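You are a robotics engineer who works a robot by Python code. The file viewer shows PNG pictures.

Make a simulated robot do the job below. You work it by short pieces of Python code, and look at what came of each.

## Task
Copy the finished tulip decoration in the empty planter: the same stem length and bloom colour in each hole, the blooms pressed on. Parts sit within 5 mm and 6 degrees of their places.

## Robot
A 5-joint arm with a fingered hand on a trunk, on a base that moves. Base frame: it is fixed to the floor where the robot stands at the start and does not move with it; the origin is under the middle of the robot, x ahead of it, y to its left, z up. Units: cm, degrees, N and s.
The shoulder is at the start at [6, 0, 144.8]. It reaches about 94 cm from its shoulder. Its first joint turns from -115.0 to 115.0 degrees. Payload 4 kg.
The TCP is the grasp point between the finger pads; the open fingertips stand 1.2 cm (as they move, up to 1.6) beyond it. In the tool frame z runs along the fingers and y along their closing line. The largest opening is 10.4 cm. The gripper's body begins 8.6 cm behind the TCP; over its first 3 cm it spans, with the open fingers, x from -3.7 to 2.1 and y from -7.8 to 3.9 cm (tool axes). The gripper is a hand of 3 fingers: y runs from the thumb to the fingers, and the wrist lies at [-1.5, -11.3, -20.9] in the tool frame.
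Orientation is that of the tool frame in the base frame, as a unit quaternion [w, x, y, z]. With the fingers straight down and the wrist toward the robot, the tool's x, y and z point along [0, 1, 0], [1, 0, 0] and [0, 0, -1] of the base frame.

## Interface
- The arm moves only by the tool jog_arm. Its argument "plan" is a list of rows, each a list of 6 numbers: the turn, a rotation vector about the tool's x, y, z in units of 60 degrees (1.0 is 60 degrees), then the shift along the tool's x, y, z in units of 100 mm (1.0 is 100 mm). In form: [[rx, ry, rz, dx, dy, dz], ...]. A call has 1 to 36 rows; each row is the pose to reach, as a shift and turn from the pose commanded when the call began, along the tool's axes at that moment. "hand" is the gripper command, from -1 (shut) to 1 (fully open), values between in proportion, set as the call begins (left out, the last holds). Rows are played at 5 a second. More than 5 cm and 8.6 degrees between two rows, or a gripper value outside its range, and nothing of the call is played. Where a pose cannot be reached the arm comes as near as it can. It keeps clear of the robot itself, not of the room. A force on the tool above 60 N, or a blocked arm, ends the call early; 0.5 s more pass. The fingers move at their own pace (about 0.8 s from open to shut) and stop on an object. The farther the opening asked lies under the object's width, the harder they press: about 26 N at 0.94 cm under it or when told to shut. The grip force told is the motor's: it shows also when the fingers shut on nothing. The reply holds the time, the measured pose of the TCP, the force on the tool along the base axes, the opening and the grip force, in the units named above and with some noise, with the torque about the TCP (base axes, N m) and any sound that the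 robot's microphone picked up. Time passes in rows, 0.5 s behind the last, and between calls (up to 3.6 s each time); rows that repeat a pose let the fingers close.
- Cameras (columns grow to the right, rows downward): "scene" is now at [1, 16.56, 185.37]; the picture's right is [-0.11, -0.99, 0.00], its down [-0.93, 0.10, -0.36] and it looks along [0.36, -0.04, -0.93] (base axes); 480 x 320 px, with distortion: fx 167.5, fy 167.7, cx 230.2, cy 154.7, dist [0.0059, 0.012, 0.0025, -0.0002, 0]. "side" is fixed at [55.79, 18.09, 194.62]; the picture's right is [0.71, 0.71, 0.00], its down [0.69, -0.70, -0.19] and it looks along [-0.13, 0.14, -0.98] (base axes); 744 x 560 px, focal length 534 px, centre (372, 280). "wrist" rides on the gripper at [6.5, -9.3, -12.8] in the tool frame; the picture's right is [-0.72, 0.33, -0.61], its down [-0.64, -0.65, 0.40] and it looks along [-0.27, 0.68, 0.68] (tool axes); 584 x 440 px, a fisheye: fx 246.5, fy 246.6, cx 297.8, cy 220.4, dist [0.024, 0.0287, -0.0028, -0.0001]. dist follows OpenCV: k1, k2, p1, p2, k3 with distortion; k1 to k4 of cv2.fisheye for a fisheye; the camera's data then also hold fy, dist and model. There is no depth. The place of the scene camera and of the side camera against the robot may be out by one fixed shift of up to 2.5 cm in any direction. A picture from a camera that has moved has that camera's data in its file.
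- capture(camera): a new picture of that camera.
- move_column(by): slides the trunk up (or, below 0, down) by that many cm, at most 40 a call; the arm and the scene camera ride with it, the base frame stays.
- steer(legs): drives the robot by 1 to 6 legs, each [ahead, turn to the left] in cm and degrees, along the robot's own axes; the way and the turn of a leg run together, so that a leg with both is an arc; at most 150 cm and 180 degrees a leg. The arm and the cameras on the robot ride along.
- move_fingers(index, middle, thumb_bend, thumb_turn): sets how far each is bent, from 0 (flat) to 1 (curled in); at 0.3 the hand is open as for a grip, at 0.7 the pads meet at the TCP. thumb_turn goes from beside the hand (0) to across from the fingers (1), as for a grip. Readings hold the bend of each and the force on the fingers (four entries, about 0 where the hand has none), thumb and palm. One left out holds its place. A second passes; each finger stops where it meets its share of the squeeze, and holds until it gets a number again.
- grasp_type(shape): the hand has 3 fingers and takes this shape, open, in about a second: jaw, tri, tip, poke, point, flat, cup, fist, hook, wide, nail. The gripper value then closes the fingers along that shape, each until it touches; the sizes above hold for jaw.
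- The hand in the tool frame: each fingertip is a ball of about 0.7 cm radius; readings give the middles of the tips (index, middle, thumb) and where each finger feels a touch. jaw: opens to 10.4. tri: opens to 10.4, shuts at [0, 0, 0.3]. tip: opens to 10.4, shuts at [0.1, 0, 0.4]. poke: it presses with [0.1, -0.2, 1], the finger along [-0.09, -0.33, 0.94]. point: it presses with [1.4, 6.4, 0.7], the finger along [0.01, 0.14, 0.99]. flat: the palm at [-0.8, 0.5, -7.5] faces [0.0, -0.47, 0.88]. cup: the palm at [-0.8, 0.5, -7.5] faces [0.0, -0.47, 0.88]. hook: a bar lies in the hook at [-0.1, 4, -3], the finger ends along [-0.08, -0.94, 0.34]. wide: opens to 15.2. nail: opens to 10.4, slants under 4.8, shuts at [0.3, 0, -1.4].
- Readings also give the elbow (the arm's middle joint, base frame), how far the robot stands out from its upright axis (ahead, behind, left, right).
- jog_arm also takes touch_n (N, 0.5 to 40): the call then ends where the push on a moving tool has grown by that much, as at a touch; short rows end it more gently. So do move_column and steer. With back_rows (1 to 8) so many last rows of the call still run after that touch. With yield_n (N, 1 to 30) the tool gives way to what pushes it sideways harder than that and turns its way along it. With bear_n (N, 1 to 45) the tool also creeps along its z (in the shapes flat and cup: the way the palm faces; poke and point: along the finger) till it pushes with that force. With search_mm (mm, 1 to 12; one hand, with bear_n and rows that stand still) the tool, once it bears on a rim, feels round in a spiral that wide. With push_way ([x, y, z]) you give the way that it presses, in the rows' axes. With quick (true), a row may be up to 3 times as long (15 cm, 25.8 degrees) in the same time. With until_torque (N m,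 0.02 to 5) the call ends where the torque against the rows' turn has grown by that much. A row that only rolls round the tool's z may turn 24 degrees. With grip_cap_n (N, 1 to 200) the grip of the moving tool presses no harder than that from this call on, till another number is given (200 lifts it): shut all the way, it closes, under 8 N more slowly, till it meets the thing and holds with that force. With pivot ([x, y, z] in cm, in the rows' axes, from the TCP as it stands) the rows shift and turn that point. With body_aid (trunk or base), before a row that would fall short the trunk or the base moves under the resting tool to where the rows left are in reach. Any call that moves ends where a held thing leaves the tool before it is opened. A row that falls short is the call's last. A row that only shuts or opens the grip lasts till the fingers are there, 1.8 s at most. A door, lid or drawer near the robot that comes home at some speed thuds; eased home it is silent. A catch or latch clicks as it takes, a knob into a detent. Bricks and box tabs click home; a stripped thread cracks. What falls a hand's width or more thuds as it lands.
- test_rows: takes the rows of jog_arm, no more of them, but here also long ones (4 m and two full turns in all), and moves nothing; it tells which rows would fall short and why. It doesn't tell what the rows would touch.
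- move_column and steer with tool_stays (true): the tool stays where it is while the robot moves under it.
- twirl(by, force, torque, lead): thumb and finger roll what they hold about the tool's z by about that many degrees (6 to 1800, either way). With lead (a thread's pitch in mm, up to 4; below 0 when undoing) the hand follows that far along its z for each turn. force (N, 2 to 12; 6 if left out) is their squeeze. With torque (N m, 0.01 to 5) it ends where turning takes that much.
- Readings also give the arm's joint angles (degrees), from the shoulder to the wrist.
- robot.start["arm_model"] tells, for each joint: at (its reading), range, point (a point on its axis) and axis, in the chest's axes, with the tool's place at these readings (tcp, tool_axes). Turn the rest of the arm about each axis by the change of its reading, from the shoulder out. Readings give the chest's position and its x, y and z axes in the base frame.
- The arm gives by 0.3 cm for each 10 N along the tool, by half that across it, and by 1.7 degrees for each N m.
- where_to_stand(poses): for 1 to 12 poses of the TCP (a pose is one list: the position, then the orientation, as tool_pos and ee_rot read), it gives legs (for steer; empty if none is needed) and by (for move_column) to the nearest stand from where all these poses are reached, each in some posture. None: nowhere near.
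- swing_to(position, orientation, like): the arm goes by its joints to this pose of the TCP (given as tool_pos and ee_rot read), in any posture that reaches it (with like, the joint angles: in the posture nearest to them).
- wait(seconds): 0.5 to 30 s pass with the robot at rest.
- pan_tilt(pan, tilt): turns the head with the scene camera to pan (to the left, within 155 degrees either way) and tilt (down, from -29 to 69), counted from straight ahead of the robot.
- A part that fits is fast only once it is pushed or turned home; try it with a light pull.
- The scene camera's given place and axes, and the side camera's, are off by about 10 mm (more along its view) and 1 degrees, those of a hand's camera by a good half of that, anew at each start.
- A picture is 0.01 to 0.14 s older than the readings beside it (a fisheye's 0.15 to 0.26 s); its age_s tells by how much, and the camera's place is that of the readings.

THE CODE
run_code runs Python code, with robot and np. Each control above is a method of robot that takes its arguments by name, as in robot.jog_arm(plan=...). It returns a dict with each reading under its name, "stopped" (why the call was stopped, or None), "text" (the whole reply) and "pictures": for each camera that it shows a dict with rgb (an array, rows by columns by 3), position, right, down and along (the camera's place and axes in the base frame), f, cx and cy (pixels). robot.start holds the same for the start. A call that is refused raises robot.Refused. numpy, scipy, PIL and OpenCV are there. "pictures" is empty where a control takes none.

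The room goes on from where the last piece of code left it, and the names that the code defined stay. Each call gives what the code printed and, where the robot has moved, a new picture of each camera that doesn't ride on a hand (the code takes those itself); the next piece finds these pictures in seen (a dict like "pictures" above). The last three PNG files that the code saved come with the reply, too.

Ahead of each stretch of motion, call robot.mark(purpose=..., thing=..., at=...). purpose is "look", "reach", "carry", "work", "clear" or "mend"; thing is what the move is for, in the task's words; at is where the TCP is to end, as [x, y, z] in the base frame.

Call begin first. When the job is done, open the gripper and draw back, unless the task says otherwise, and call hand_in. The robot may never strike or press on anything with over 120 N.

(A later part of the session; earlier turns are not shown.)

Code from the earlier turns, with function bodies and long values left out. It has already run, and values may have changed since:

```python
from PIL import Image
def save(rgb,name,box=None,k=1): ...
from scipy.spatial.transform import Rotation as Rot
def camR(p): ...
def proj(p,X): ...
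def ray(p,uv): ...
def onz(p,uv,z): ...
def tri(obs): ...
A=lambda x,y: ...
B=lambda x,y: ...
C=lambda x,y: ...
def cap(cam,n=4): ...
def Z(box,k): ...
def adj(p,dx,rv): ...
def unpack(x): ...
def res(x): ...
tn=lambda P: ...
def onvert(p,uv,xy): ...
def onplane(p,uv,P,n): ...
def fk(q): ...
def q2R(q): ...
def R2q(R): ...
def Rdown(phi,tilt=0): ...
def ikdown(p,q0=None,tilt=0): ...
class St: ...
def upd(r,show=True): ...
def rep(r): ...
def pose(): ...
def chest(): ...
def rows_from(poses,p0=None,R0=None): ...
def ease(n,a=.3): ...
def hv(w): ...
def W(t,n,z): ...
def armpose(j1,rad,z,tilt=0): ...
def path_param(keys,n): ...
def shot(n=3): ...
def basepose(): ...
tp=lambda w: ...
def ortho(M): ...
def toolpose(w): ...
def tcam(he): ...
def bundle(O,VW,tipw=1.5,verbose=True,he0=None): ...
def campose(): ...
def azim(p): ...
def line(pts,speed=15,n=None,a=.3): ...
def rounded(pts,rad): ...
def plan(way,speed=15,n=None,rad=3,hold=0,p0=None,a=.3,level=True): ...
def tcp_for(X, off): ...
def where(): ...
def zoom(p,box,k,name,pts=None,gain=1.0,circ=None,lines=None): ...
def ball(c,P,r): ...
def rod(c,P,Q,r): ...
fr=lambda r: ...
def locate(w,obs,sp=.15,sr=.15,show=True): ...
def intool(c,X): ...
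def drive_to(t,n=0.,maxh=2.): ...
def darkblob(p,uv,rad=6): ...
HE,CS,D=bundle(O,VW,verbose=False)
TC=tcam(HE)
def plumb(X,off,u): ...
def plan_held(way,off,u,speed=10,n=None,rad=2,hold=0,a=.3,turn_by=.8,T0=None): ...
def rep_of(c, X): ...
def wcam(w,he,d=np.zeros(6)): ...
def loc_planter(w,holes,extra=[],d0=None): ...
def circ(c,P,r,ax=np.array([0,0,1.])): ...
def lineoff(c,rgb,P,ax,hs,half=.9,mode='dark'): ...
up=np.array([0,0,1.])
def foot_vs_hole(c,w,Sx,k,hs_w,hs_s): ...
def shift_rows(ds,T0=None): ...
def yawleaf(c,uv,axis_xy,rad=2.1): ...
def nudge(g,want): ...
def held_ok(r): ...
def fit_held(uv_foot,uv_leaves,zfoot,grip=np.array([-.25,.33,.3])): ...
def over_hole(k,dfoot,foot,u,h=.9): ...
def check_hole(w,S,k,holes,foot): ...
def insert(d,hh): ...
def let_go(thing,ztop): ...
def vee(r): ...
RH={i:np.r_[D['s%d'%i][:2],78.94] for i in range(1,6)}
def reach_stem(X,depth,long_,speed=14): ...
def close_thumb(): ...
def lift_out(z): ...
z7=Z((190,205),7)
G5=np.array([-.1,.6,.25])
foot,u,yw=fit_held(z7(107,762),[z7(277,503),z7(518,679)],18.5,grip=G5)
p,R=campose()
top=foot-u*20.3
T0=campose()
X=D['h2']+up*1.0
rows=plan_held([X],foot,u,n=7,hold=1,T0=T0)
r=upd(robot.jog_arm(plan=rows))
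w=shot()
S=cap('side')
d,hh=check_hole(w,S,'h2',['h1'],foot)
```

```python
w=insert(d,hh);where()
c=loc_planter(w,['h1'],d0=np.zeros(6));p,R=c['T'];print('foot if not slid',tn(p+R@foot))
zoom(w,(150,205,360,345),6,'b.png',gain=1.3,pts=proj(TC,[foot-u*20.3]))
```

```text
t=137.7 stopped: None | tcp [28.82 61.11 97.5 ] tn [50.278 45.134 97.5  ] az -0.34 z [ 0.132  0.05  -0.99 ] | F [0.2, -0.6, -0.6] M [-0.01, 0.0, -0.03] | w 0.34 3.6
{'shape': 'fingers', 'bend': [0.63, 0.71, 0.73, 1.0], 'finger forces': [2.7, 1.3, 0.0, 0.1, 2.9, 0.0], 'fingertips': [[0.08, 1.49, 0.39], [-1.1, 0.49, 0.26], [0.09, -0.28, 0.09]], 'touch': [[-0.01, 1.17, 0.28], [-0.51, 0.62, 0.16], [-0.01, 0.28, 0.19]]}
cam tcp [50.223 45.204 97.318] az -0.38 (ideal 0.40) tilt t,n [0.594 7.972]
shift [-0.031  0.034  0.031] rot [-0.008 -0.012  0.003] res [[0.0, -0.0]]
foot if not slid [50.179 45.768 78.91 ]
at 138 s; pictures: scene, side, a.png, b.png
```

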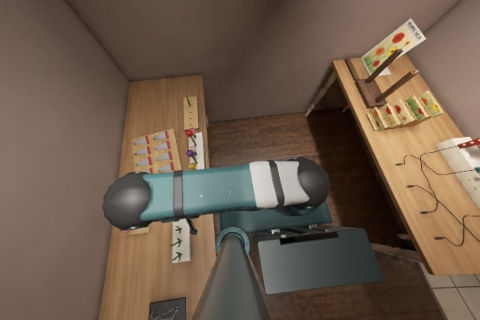

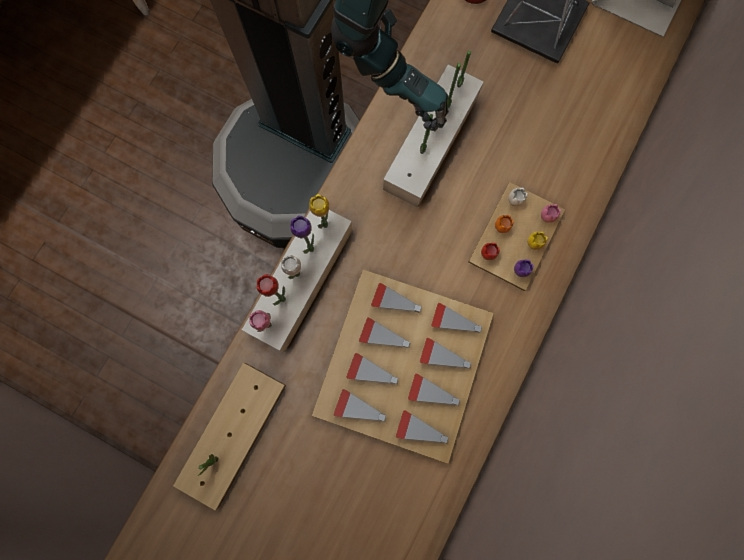

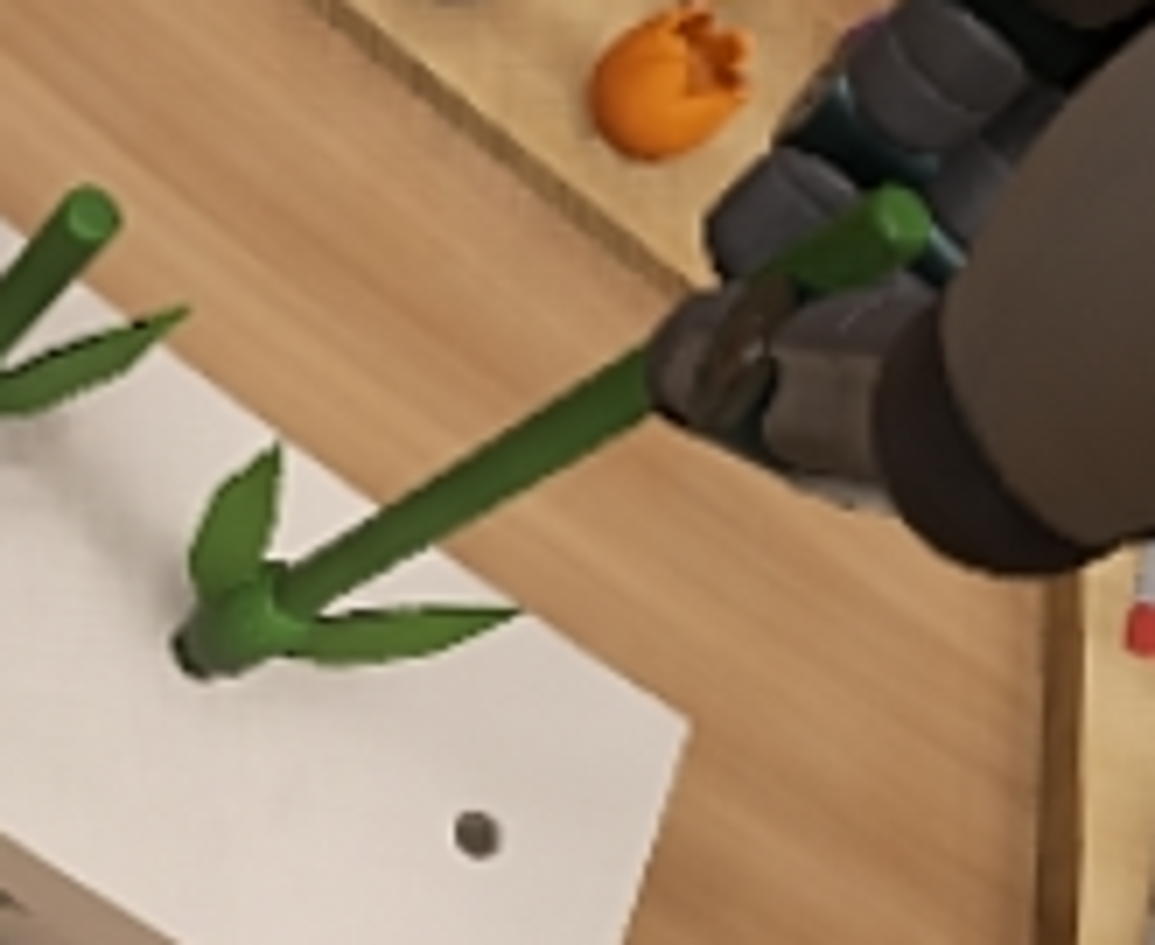

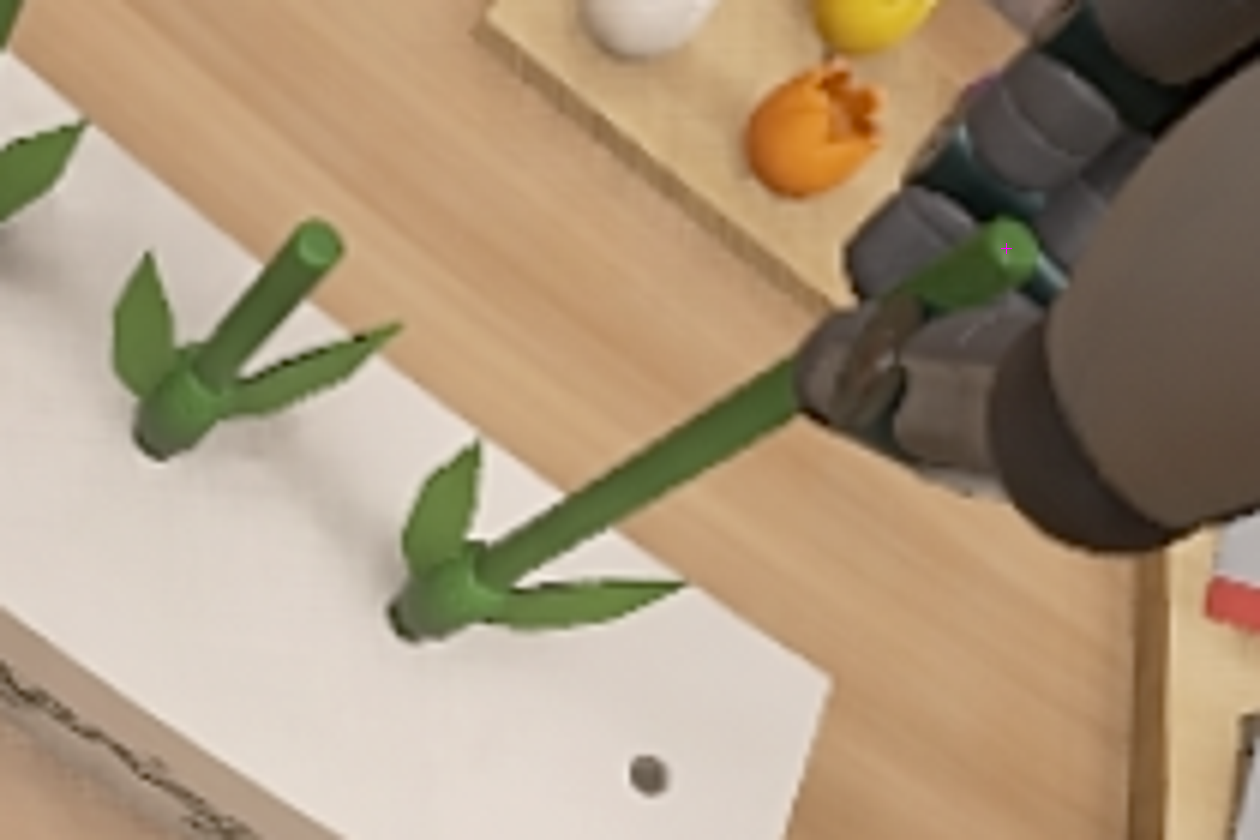

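```python
def plan_tilt(way,tilt=0.,speed=15,n=None,rad=3,hold=0,a=.3,span=(0.,1.),T0=None):
    """as plan, but the tool's pitch goes from the present one to tilt over the share span of the rows"""
    p0,R0=campose() if T0 is None else T0
    P=line(rounded([p0]+list(way),rad),speed,n,a);E0=Rot.from_matrix(Rdown(azim(p0)).T@R0).as_rotvec();E1=np.array([-np.radians(tilt),0,0]);poses=[]
    for i,p in enumerate(P):
        k=np.clip(((i+1)/len(P)-span[0])/(span[1]-span[0]),0,1);k=k*k*(3-2*k)
        poses.append((p,Rdown(azim(p))@Rot.from_rotvec(E0+(E1-E0)*k).as_matrix()))
    return rows_from(poses+[poses[-1]]*hold,p0,R0)
p,R=campose();q=tn(p)
robot.mark(purpose='clear',thing='long stem',at=[float(v) for v in W(q[0],q[1]+.5,101.8)])
r=upd(robot.move_fingers(thumb_bend=.61));fr(r)
r=upd(robot.jog_arm(plan=plan_tilt([p+W(0,.5,.8),p+W(0,.5,101.8-q[2])],speed=10,rad=.7,span=(.3,1))));fr(r)
w=shot();S=cap('side');where()
zoom(w,(60,170,360,370),4,'b.png',gain=1.2)
print(vee(r))
```

```text
t=138.7 stopped: None | tcp [28.82 61.1  97.5 ] tn [50.269 45.132 97.5  ] az -0.34 z [ 0.13  0.05 -0.99] | F [0.9, -0.6, 0.4] M [0.03, 0.03, 0.03] | w 1.92 0.0
{'mean force': [-0.11, -0.13, 0.23], 'shape': 'fingers', 'bend': [0.63, 0.69, 0.61, 1.0], 'finger forces': [0.0, 0.0, 0.1, 0.1, 0.0, 0.0], 'fingertips': [[0.2, 1.49, 0.39], [-1.12, 0.76, 0.38], [0.0, -1.83, 0.26]]}
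t=140.6 stopped: None | tcp [ 29.32  61.35 102.01] tn [ 50.365  45.682 102.01 ] az 0.74 z [ 0.007 -0.    -1.   ] | F [-0.1, -0.3, -0.4] M [-0.02, -0.01, -0.03] | w 2.02 0.1
{'shape': 'fingers', 'bend': [0.63, 0.69, 0.61, 1.0], 'finger forces': [0.0, 0.0, 0.1, 0.0, 0.0, 0.1], 'fingertips': [[0.2, 1.49, 0.39], [-1.12, 0.76, 0.38], [0.03, -2.01, 0.31]]}
cam tcp [ 50.4    45.876 101.99 ] az 0.61 (ideal 0.61) tilt t,n [-0.081  0.377]
[-0.128  0.524]
at 141 s; pictures: scene, side, b.png
```

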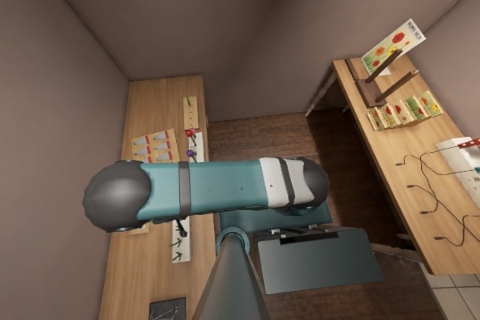

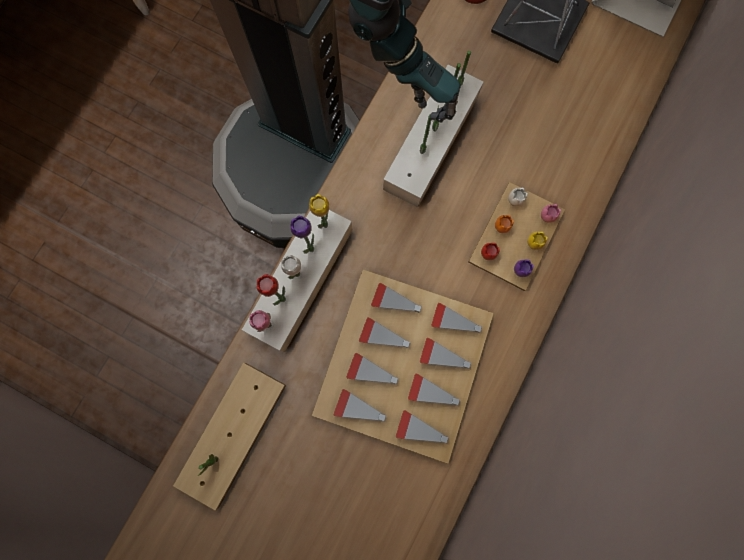

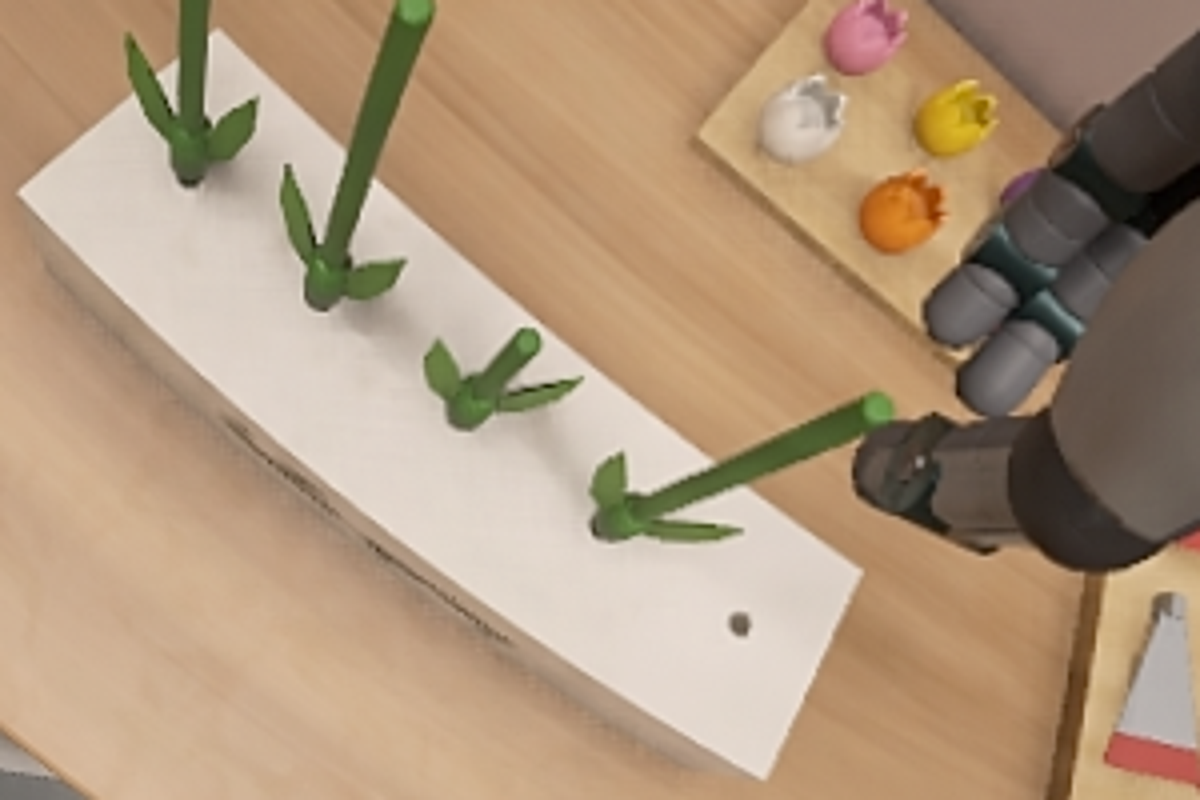

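```python
wT=[w];ST=[S]
robot.mark(purpose='reach',thing='short stem',at=[float(v) for v in D['s4']-up*1.5+W(0,-.5,0)])
r=drive_to(-22.2);fr(r)
w=shot();where()
Image.fromarray(w['rgb']).resize((1168,880),Image.BICUBIC).save('b.png')
c0=wcam(w,HE,np.r_[W(.3,0,0),0,0,0])
obs=[(RH[i],darkblob(w,proj(c0,RH[i])[0],6)[0]) for i in (1,2,3,5)]
c=locate(w,obs,sp=.4,sr=.25)
uv=proj(c,D['s4'])[0].astype(int)
zoom(w,(uv[0]-50,uv[1]-30,uv[0]+40,uv[1]+50),10,'a.png',gain=1.2,pts=proj(c,[D['s4'],RH[4],RH[5],RH[3]]));print(uv)
```

```text
t=145.0 stopped: None | tcp [ 50.92 -11.8  101.94] tn [-25.907  45.397 101.94 ] az 0.83 z [ 0.004 -0.001 -1.   ] | F [-0.2, 0.3, 0.3] M [0.02, -0.01, 0.01] | w 2.02 0.0
leg 76.61131816833411 0.3715687985914524 base [-21.98  -0.08  -0.24] [6.08, -21.21, -73.8]
{'shape': 'fingers', 'bend': [0.63, 0.69, 0.61, 1.0], 'finger forces': [0.0, 0.1, 0.0, 0.0, 0.0, 0.1], 'fingertips': [[0.2, 1.49, 0.39], [-1.12, 0.76, 0.38], [0.03, -2.01, 0.31]]}
cam tcp [-25.969  45.427 101.762] az 0.68 (ideal 0.64) tilt t,n [-0.061  0.276]
shift [-0.01   0.113  0.247] rot [ 0.005 -0.004 -0.003] res [[-0.1, 0.1], [0.1, -0.1], [0.1, -0.0], [-0.0, 0.1]]
[205 355]
at 145 s; pictures: scene, side, b.png, a.png
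```

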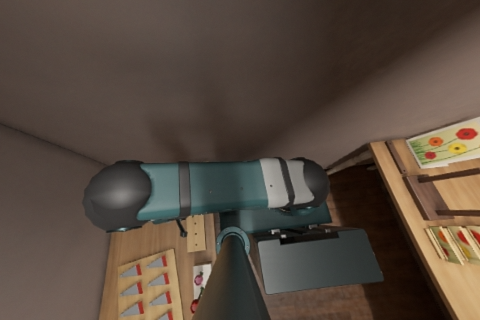

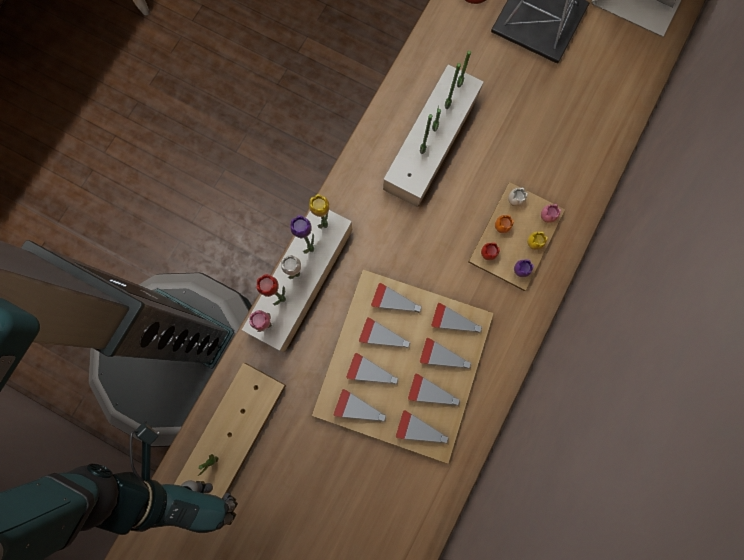

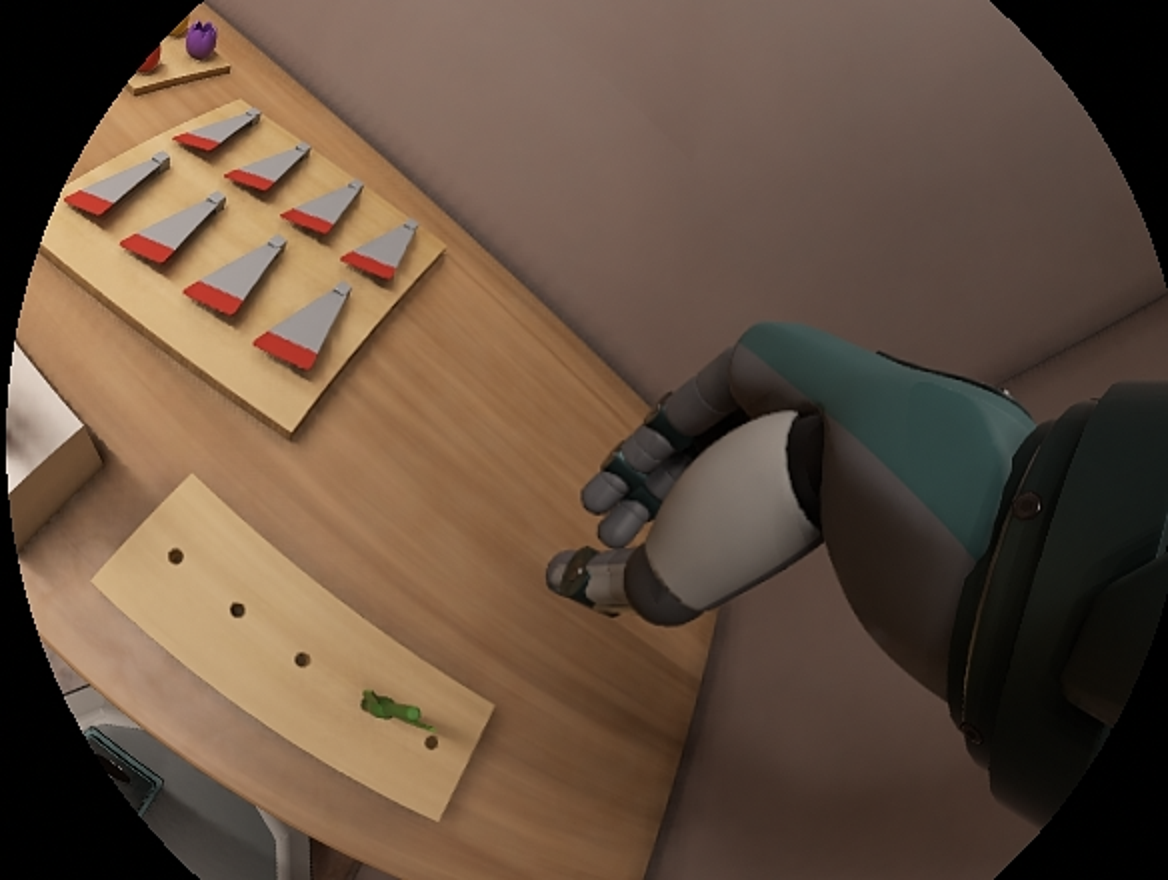

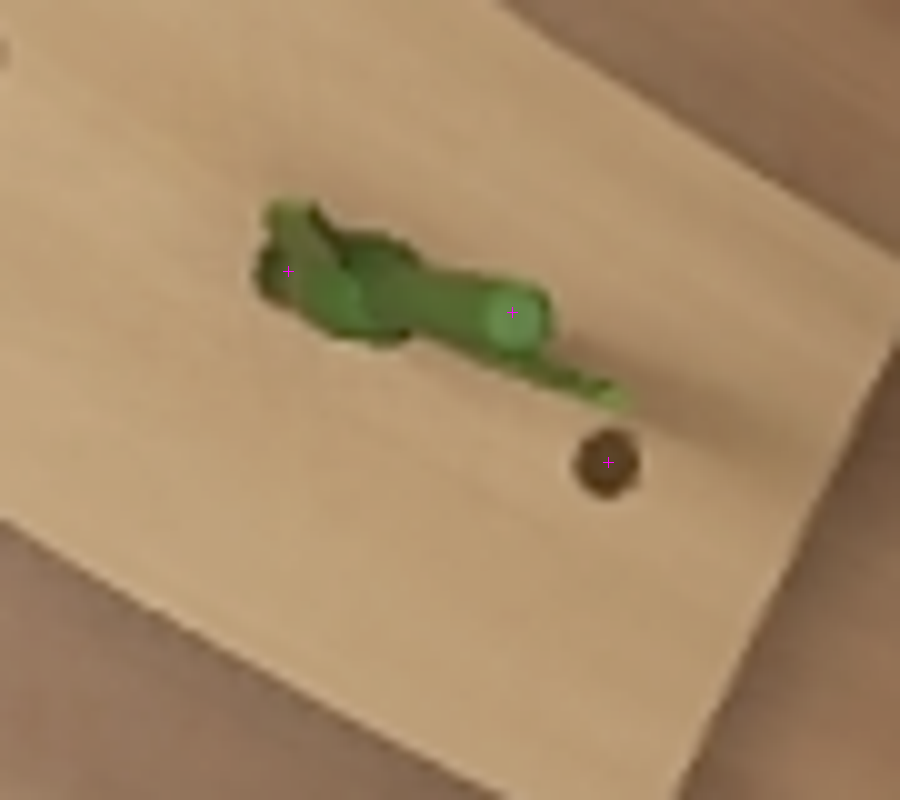

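```python
GV=np.array([-.17,.47])
X=rep_of(c,D['s4']);print(tn(X))
X=D['s4']+W(.06,-.2,-.1)
w=reach_stem(X,1.35,False);where()
c0=wcam(w,HE)
obs=[(RH[i],darkblob(w,proj(c0,RH[i])[0],7)[0]) for i in (1,2,3)]
c=locate(w,obs,sp=.25,sr=.25);print(intool(c,D['s4']),intool(c,RH[4]),proj(c,D['s4']))
```

```text
[-27.43   38.223  88.772]
t=147.9 stopped: None | tcp [ 43.88 -15.4   87.78] tn [-27.337  37.621  87.78 ] az -1.23 z [-0.002 -0.003 -1.   ] | F [0.5, -0.4, 1.0] M [-0.02, 0.0, -0.02] | w 2.02 0.1
{'shape': 'fingers', 'bend': [0.63, 0.69, 0.61, 1.0], 'finger forces': [0.0, 0.0, 0.0, 0.1, 0.0, 0.0], 'fingertips': [[0.2, 1.49, 0.39], [-1.12, 0.76, 0.38], [0.03, -2.01, 0.31]]}
cam tcp [-27.251  37.659  87.698] az -1.16 (ideal -1.26) tilt t,n [-0.142 -0.115]
shift [-0.132  0.137  0.074] rot [-0.055 -0.039  0.13 ] res [[-0.1, 0.0], [0.0, 0.1], [0.1, -0.2]]
[-0.05   0.54  -1.245] [-0.014  0.556  8.832] [[310.711 251.661]]
at 148 s; pictures: scene, side, a.png
```

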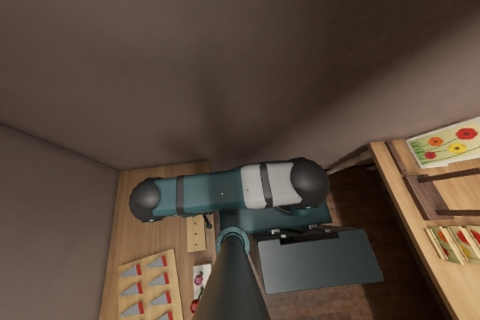

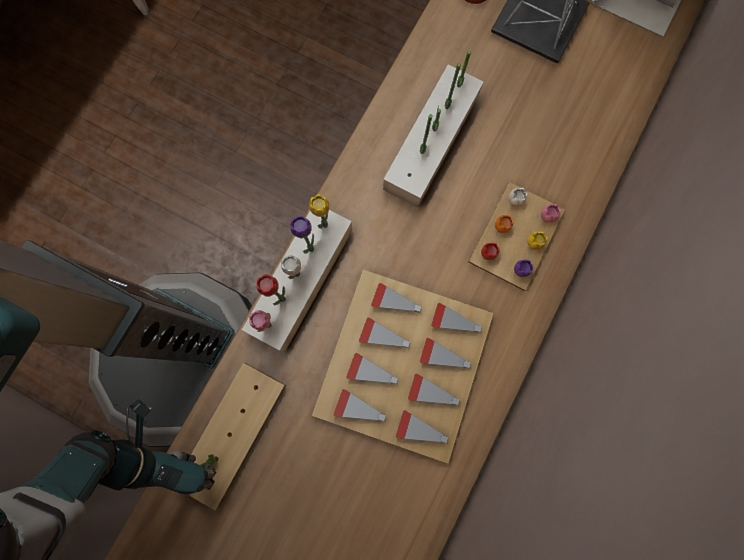

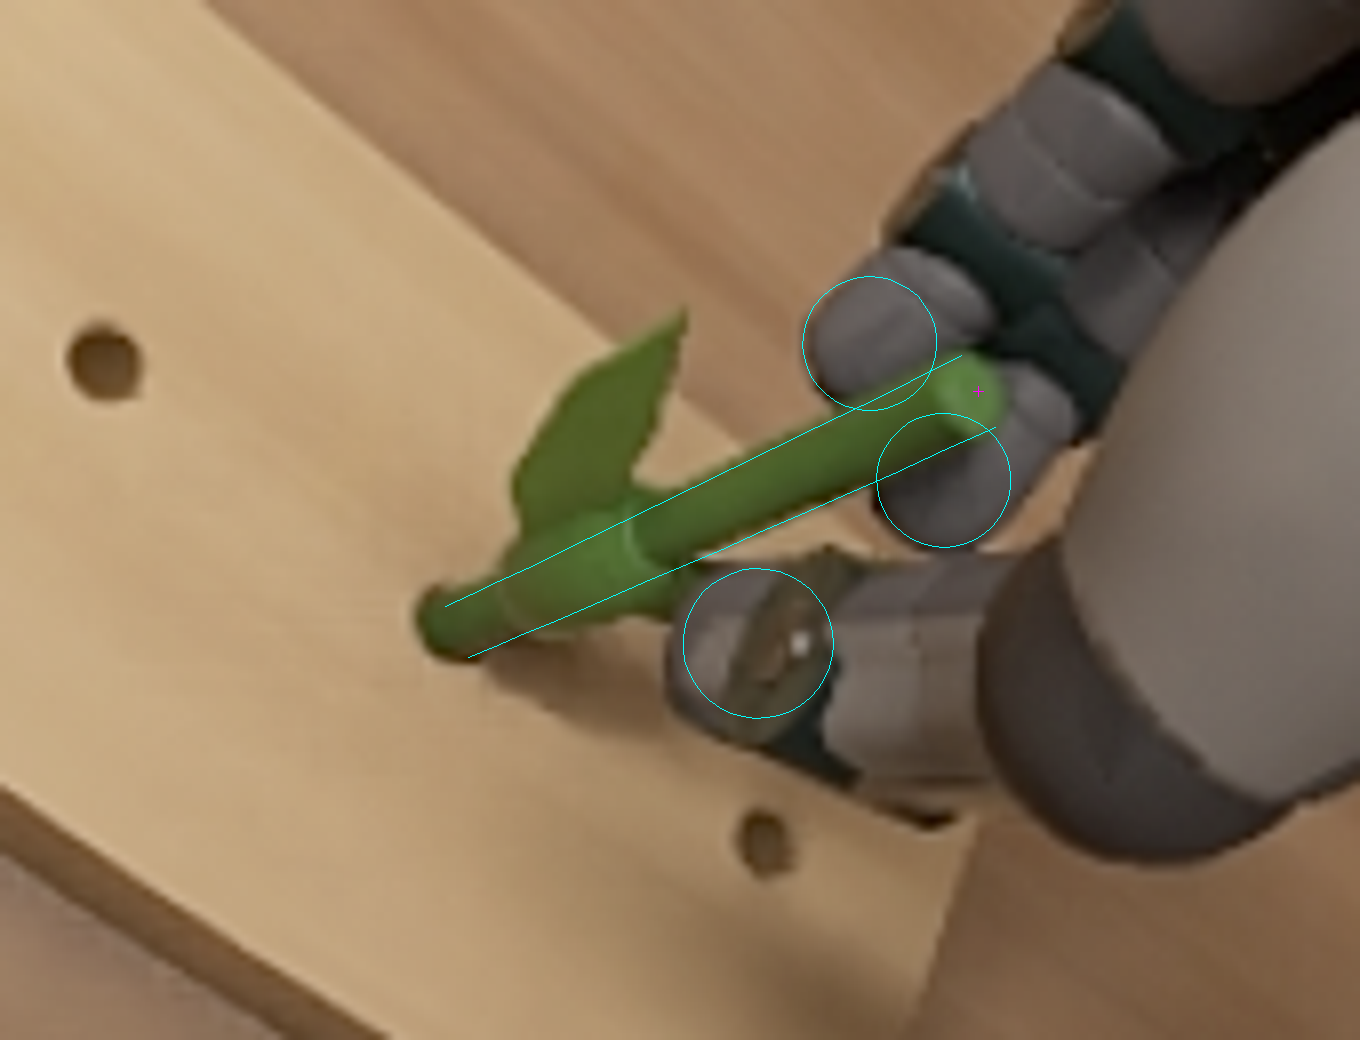

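```python
r=upd(robot.move_fingers(thumb_bend=.722));fr(r)
r=upd(robot.wait(seconds=.8));fr(r)
w=shot();zoom(w,(190,205,360,335),7,'b.png',gain=1.3,lines=[ball(TC,t,.65) for t in w['tips']])
if held_ok(r) and r['finger forces'][4]>1.8:
    p,R=campose();q=tn(p);az=azim(p)-np.radians(16.665);y=R[:,1]*[1,1,0]
    robot.mark(purpose='carry',thing='short stem',at=[float(v) for v in W(44.1,45.2,90.1)])
    e=W(q[0]+(45.3-q[1])*np.tan(az),45.3,98.5)
    r=upd(robot.jog_arm(plan=plan([p-y*.08+up*.5,p-y*.08+up*5.0,e],speed=11,rad=[.3,3],a=.45,hold=0)));fr(r)
    w=shot();zoom(w,(190,205,360,335),7,'a.png',gain=1.3,lines=[ball(TC,t,.65) for t in w['tips']])
```

```text
t=149.1 stopped: None | tcp [ 43.87 -15.41  87.77] tn [-27.344  37.608  87.77 ] az -1.30 z [-0.002 -0.003 -1.   ] | F [-0.2, 0.0, -0.1] M [0.02, -0.05, -0.04] | w 0.67 0.7
{'mean force': [0.04, -0.04, -0.09], 'shape': 'fingers', 'bend': [0.63, 0.69, 0.73, 1.0], 'finger forces': [0.6, 0.0, 0.1, 0.0, 0.4, 0.0], 'fingertips': [[0.2, 1.49, 0.39], [-1.12, 0.76, 0.38], [0.15, -0.61, 0.2]], 'touch': [[-0.23, 1.45, 0.13], None, [0.01, 0.14, 0.21]]}
t=149.9 stopped: None | tcp [ 43.87 -15.41  87.78] tn [-27.344  37.608  87.78 ] az -1.30 z [-0.002 -0.003 -1.   ] | F [0.4, 0.6, 0.0] M [-0.02, -0.01, 0.02] | w 0.51 1.3
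{'mean force': [0.34, -0.08, 0.18], 'shape': 'fingers', 'bend': [0.62, 0.7, 0.72, 1.0], 'finger forces': [1.7, 0.2, 0.1, 0.1, 1.5, 0.0], 'fingertips': [[0.21, 1.72, 0.37], [-1.15, 0.56, 0.42], [0.13, -0.36, 0.19]], 'touch': [[0.01, 1.26, 0.34], None, [0.02, 0.41, 0.23]]}
at 150 s; pictures: scene, side, b.png
```

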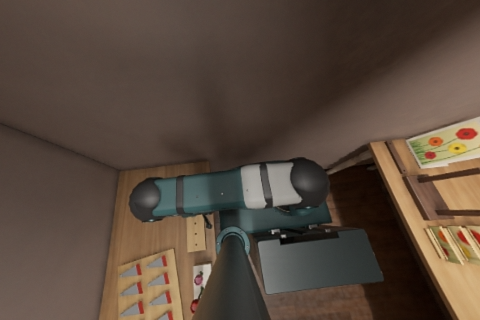

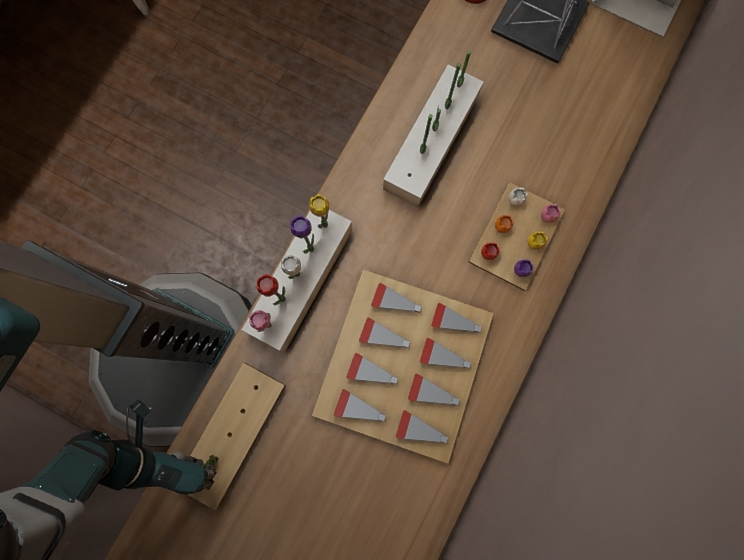

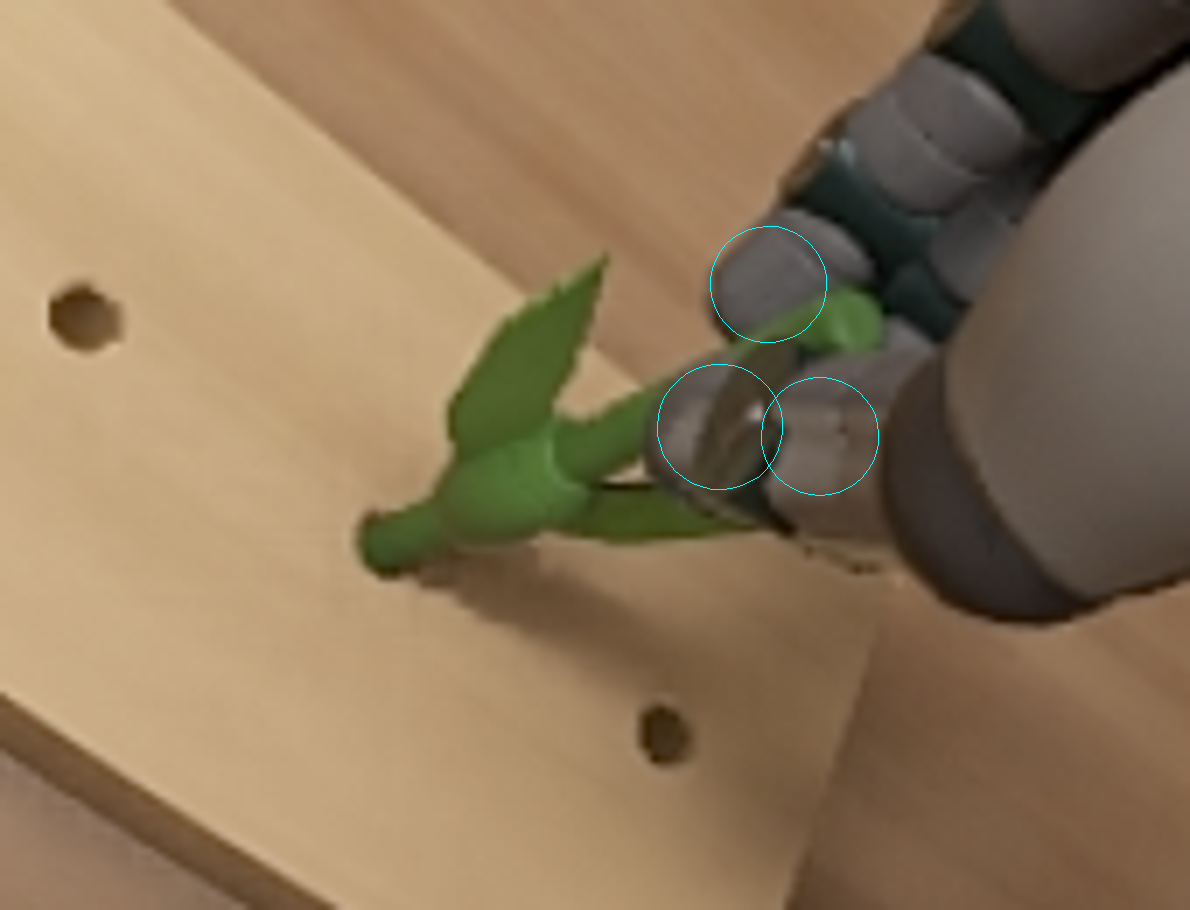

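```python
r=upd(robot.move_fingers(thumb_bend=.735));fr(r)
w=shot();zoom(w,(190,205,360,335),7,'b.png',gain=1.3,lines=[ball(TC,t,.65) for t in w['tips']])
if held_ok(r) and r['finger forces'][4]>1.8:
    p,R=campose();q=tn(p);az=azim(p)-np.radians(16.665);y=R[:,1]*[1,1,0]
    robot.mark(purpose='carry',thing='short stem',at=[float(v) for v in W(44.1,45.2,90.1)])
    e=W(q[0]+(45.3-q[1])*np.tan(az),45.3,98.5)
    r=upd(robot.jog_arm(plan=plan([p-y*.15+up*.5,p-y*.15+up*5.0,e],speed=11,rad=[.3,3],a=.45,hold=0)));fr(r)
    w=shot();zoom(w,(190,205,360,335),7,'a.png',gain=1.3,lines=[ball(TC,t,.65) for t in w['tips']])
```

```text
t=150.8 stopped: None | tcp [ 43.88 -15.4   87.77] tn [-27.337  37.621  87.77 ] az -1.23 z [-0.002 -0.003 -1.   ] | F [0.0, -0.5, 0.2] M [-0.02, -0.03, 0.02] | w 0.42 2.7
{'mean force': [0.08, 0.09, 0.0], 'shape': 'fingers', 'bend': [0.61, 0.69, 0.73, 1.0], 'finger forces': [2.8, 0.5, 0.0, 0.0, 2.4, 0.1], 'fingertips': [[0.16, 1.75, 0.45], [-1.13, 0.81, 0.43], [0.23, -0.09, 0.14]], 'touch': [[0.03, 1.4, 0.37], [-0.41, 0.91, 0.37], [-0.07, 0.51, 0.19]]}
t=153.4 stopped: None | tcp [ 51.19 -13.48  98.58] tn [-27.594  45.174  98.58 ] az -1.30 z [ 0.    -0.003 -1.   ] | F [0.1, -1.0, -0.7] M [0.0, 0.02, 0.01] | w 0.41 2.9
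{'shape': 'fingers', 'bend': [0.61, 0.69, 0.73, 1.0], 'finger forces': [2.6, 0.5, 0.1, 0.0, 2.3, 0.0], 'fingertips': [[0.16, 1.75, 0.45], [-1.13, 0.81, 0.43], [0.17, -0.13, 0.01]], 'touch': [[-0.03, 1.42, 0.22], [-0.29, 0.86, 0.36], [-0.05, 0.47, 0.22]]}
at 153 s; pictures: scene, side, b.png, a.png
```

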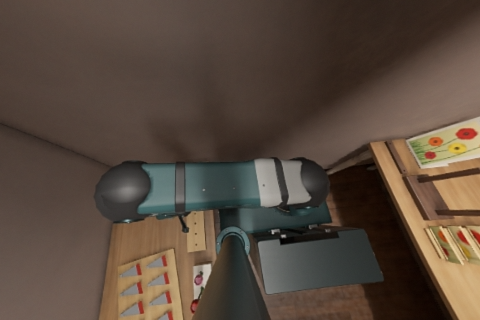

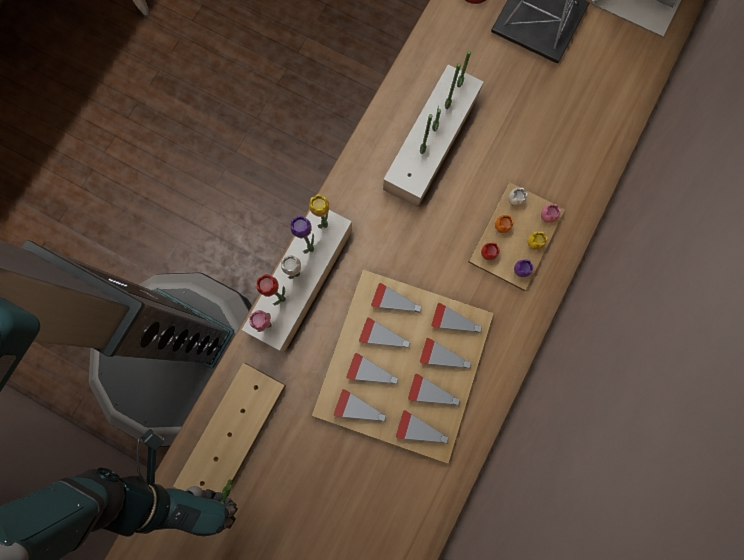

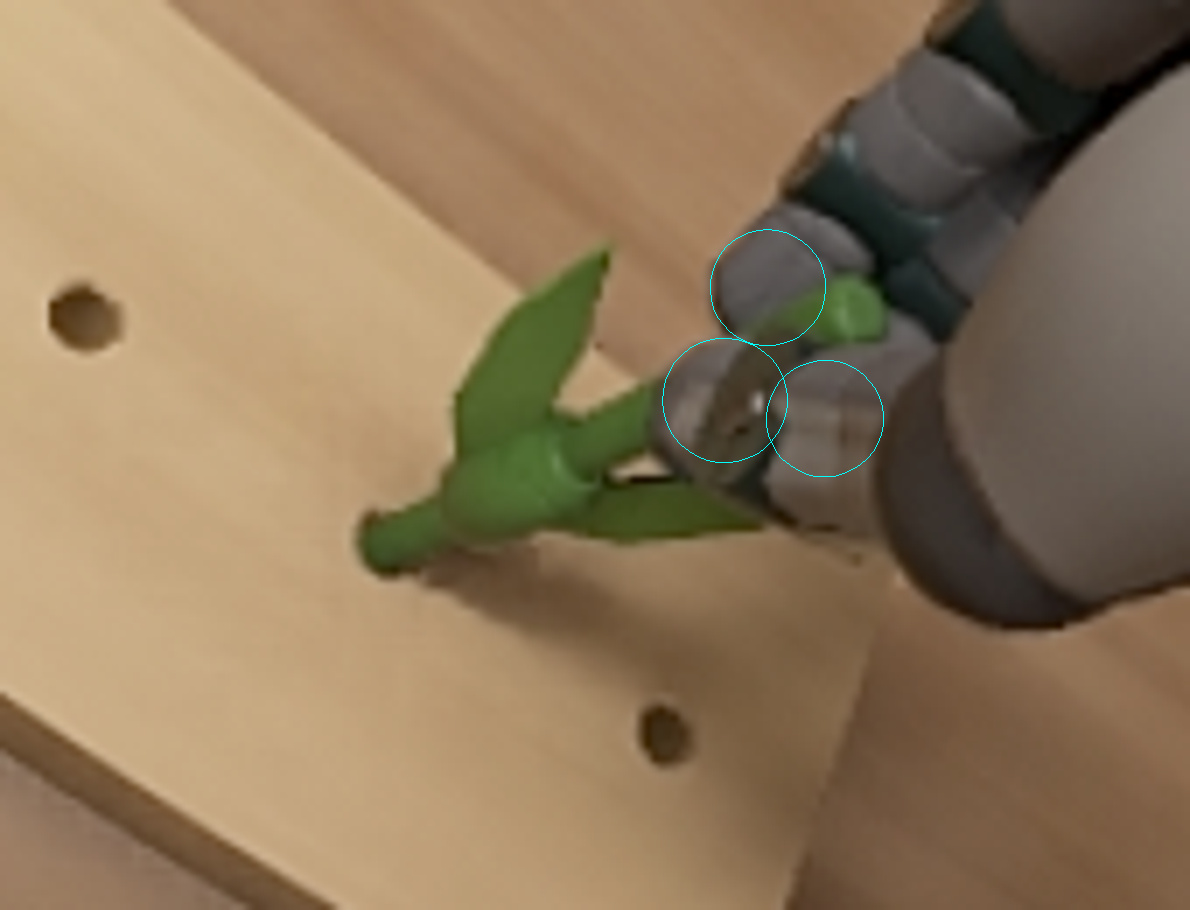

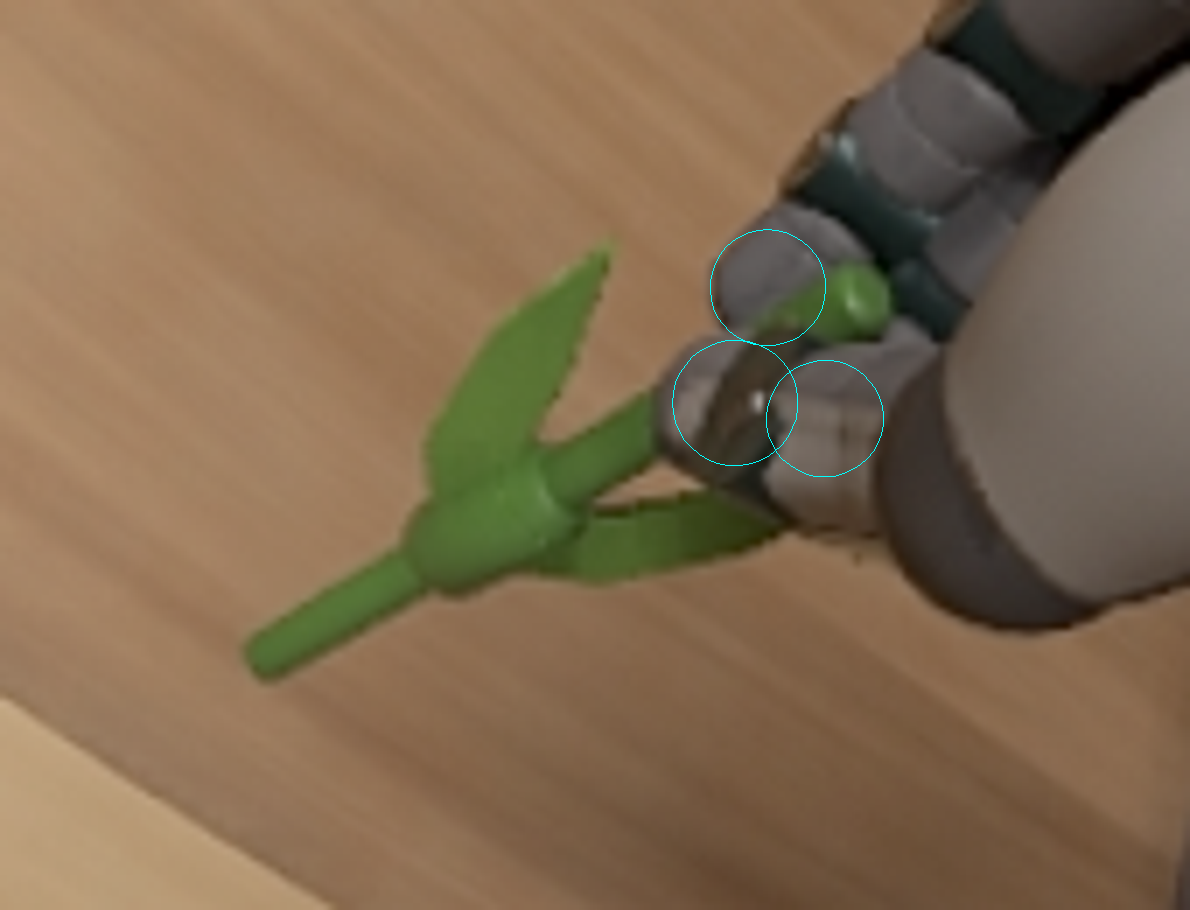

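```python
G4=np.array([-.08,.8,.25])
foot,u,yw=fit_held(z7(265,657),[z7(612,240),None],11.0,grip=G4)
top=foot-u*12.3;print(top,proj(TC,top),z7(862,298))
am=robot.start['arm_model'];print(am)
```

```text
foot [ 0.171 -1.218 10.976] lean [  1.319 -10.589] leaf yaw to +y 4.3 res [ 0.  -0.  -0.2 -0.2 -0.1]
[-0.112  1.056 -1.108] [[312.138 247.573]] (312.7142857142857, 247.14285714285714)
{'at': [-70.82, 100.98, 0.0, 127.86, 0.0, -114.4, 3.03], 'range': [[-112.0, 112.0], [-18.0, 155.0], [0.0, 0.0], [2.0, 147.0], [0.0, 0.0], [-115.0, 115.0], [-172.0, 172.0]], 'point': [[6.0, -0.03, -9.99], [6.0, -0.03, 0.01], [9.28, 9.41, -1.93], [16.71, 30.77, -10.12], [14.71, 25.02, -20.4], [8.75, 7.88, -36.28], [10.84, 13.9, -39.17]], 'axis': [[0.0, 0.0002, -1.0], [-0.9445, 0.3286, 0.0001], [0.0, 0.0, 0.0], [-0.9445, 0.3286, 0.0001], [0.0, 0.0, 0.0], [-0.9445, 0.3286, 0.0001], [0.2991, 0.8599, -0.4136]], 'slides': [False, False, False, False, False, False, False], 'tcp': [13.72, 27.33, -49.15], 'tool_axes': [[-0.936, 0.3487, 0.0481], [0.3283, 0.8152, 0.4772], [0.1272, 0.4624, -0.8775]]}
at 153 s; pictures: none, as the robot has not moved
```

```python
r=drive_to(49.5,n=.3);fr(r)
w=shot();where()
Image.fromarray(w['rgb']).resize((1168,880),Image.BICUBIC).save('b.png')
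zoom(w,(190,205,360,335),7,'a.png',gain=1.3,pts=proj(TC,[foot]))
```

```text
t=157.4 stopped: None | tcp [31.19 54.87 98.62] tn [43.621 45.615 98.62 ] az -1.23 z [ 0.  0. -1.] | F [0.4, 0.1, 0.1] M [0.05, -0.02, -0.02] | w 0.41 2.6
leg -71.4122541327092 0.0 base [49.23  0.09 -0.17] [-14.4, 47.65, -73.5]
{'shape': 'fingers', 'bend': [0.61, 0.69, 0.73, 1.0], 'finger forces': [2.6, 0.5, 0.0, 0.0, 2.3, 0.1], 'fingertips': [[0.16, 1.75, 0.45], [-1.13, 0.81, 0.43], [0.17, -0.13, 0.01]], 'touch': [[-0.03, 1.43, 0.23], [-0.38, 0.85, 0.28], [0.04, 0.49, 0.18]]}
cam tcp [43.853 45.449 98.542] az -1.14 (ideal -1.11) tilt t,n [-0.017 -0.125]
at 157 s; pictures: scene, side, b.png, a.png
```

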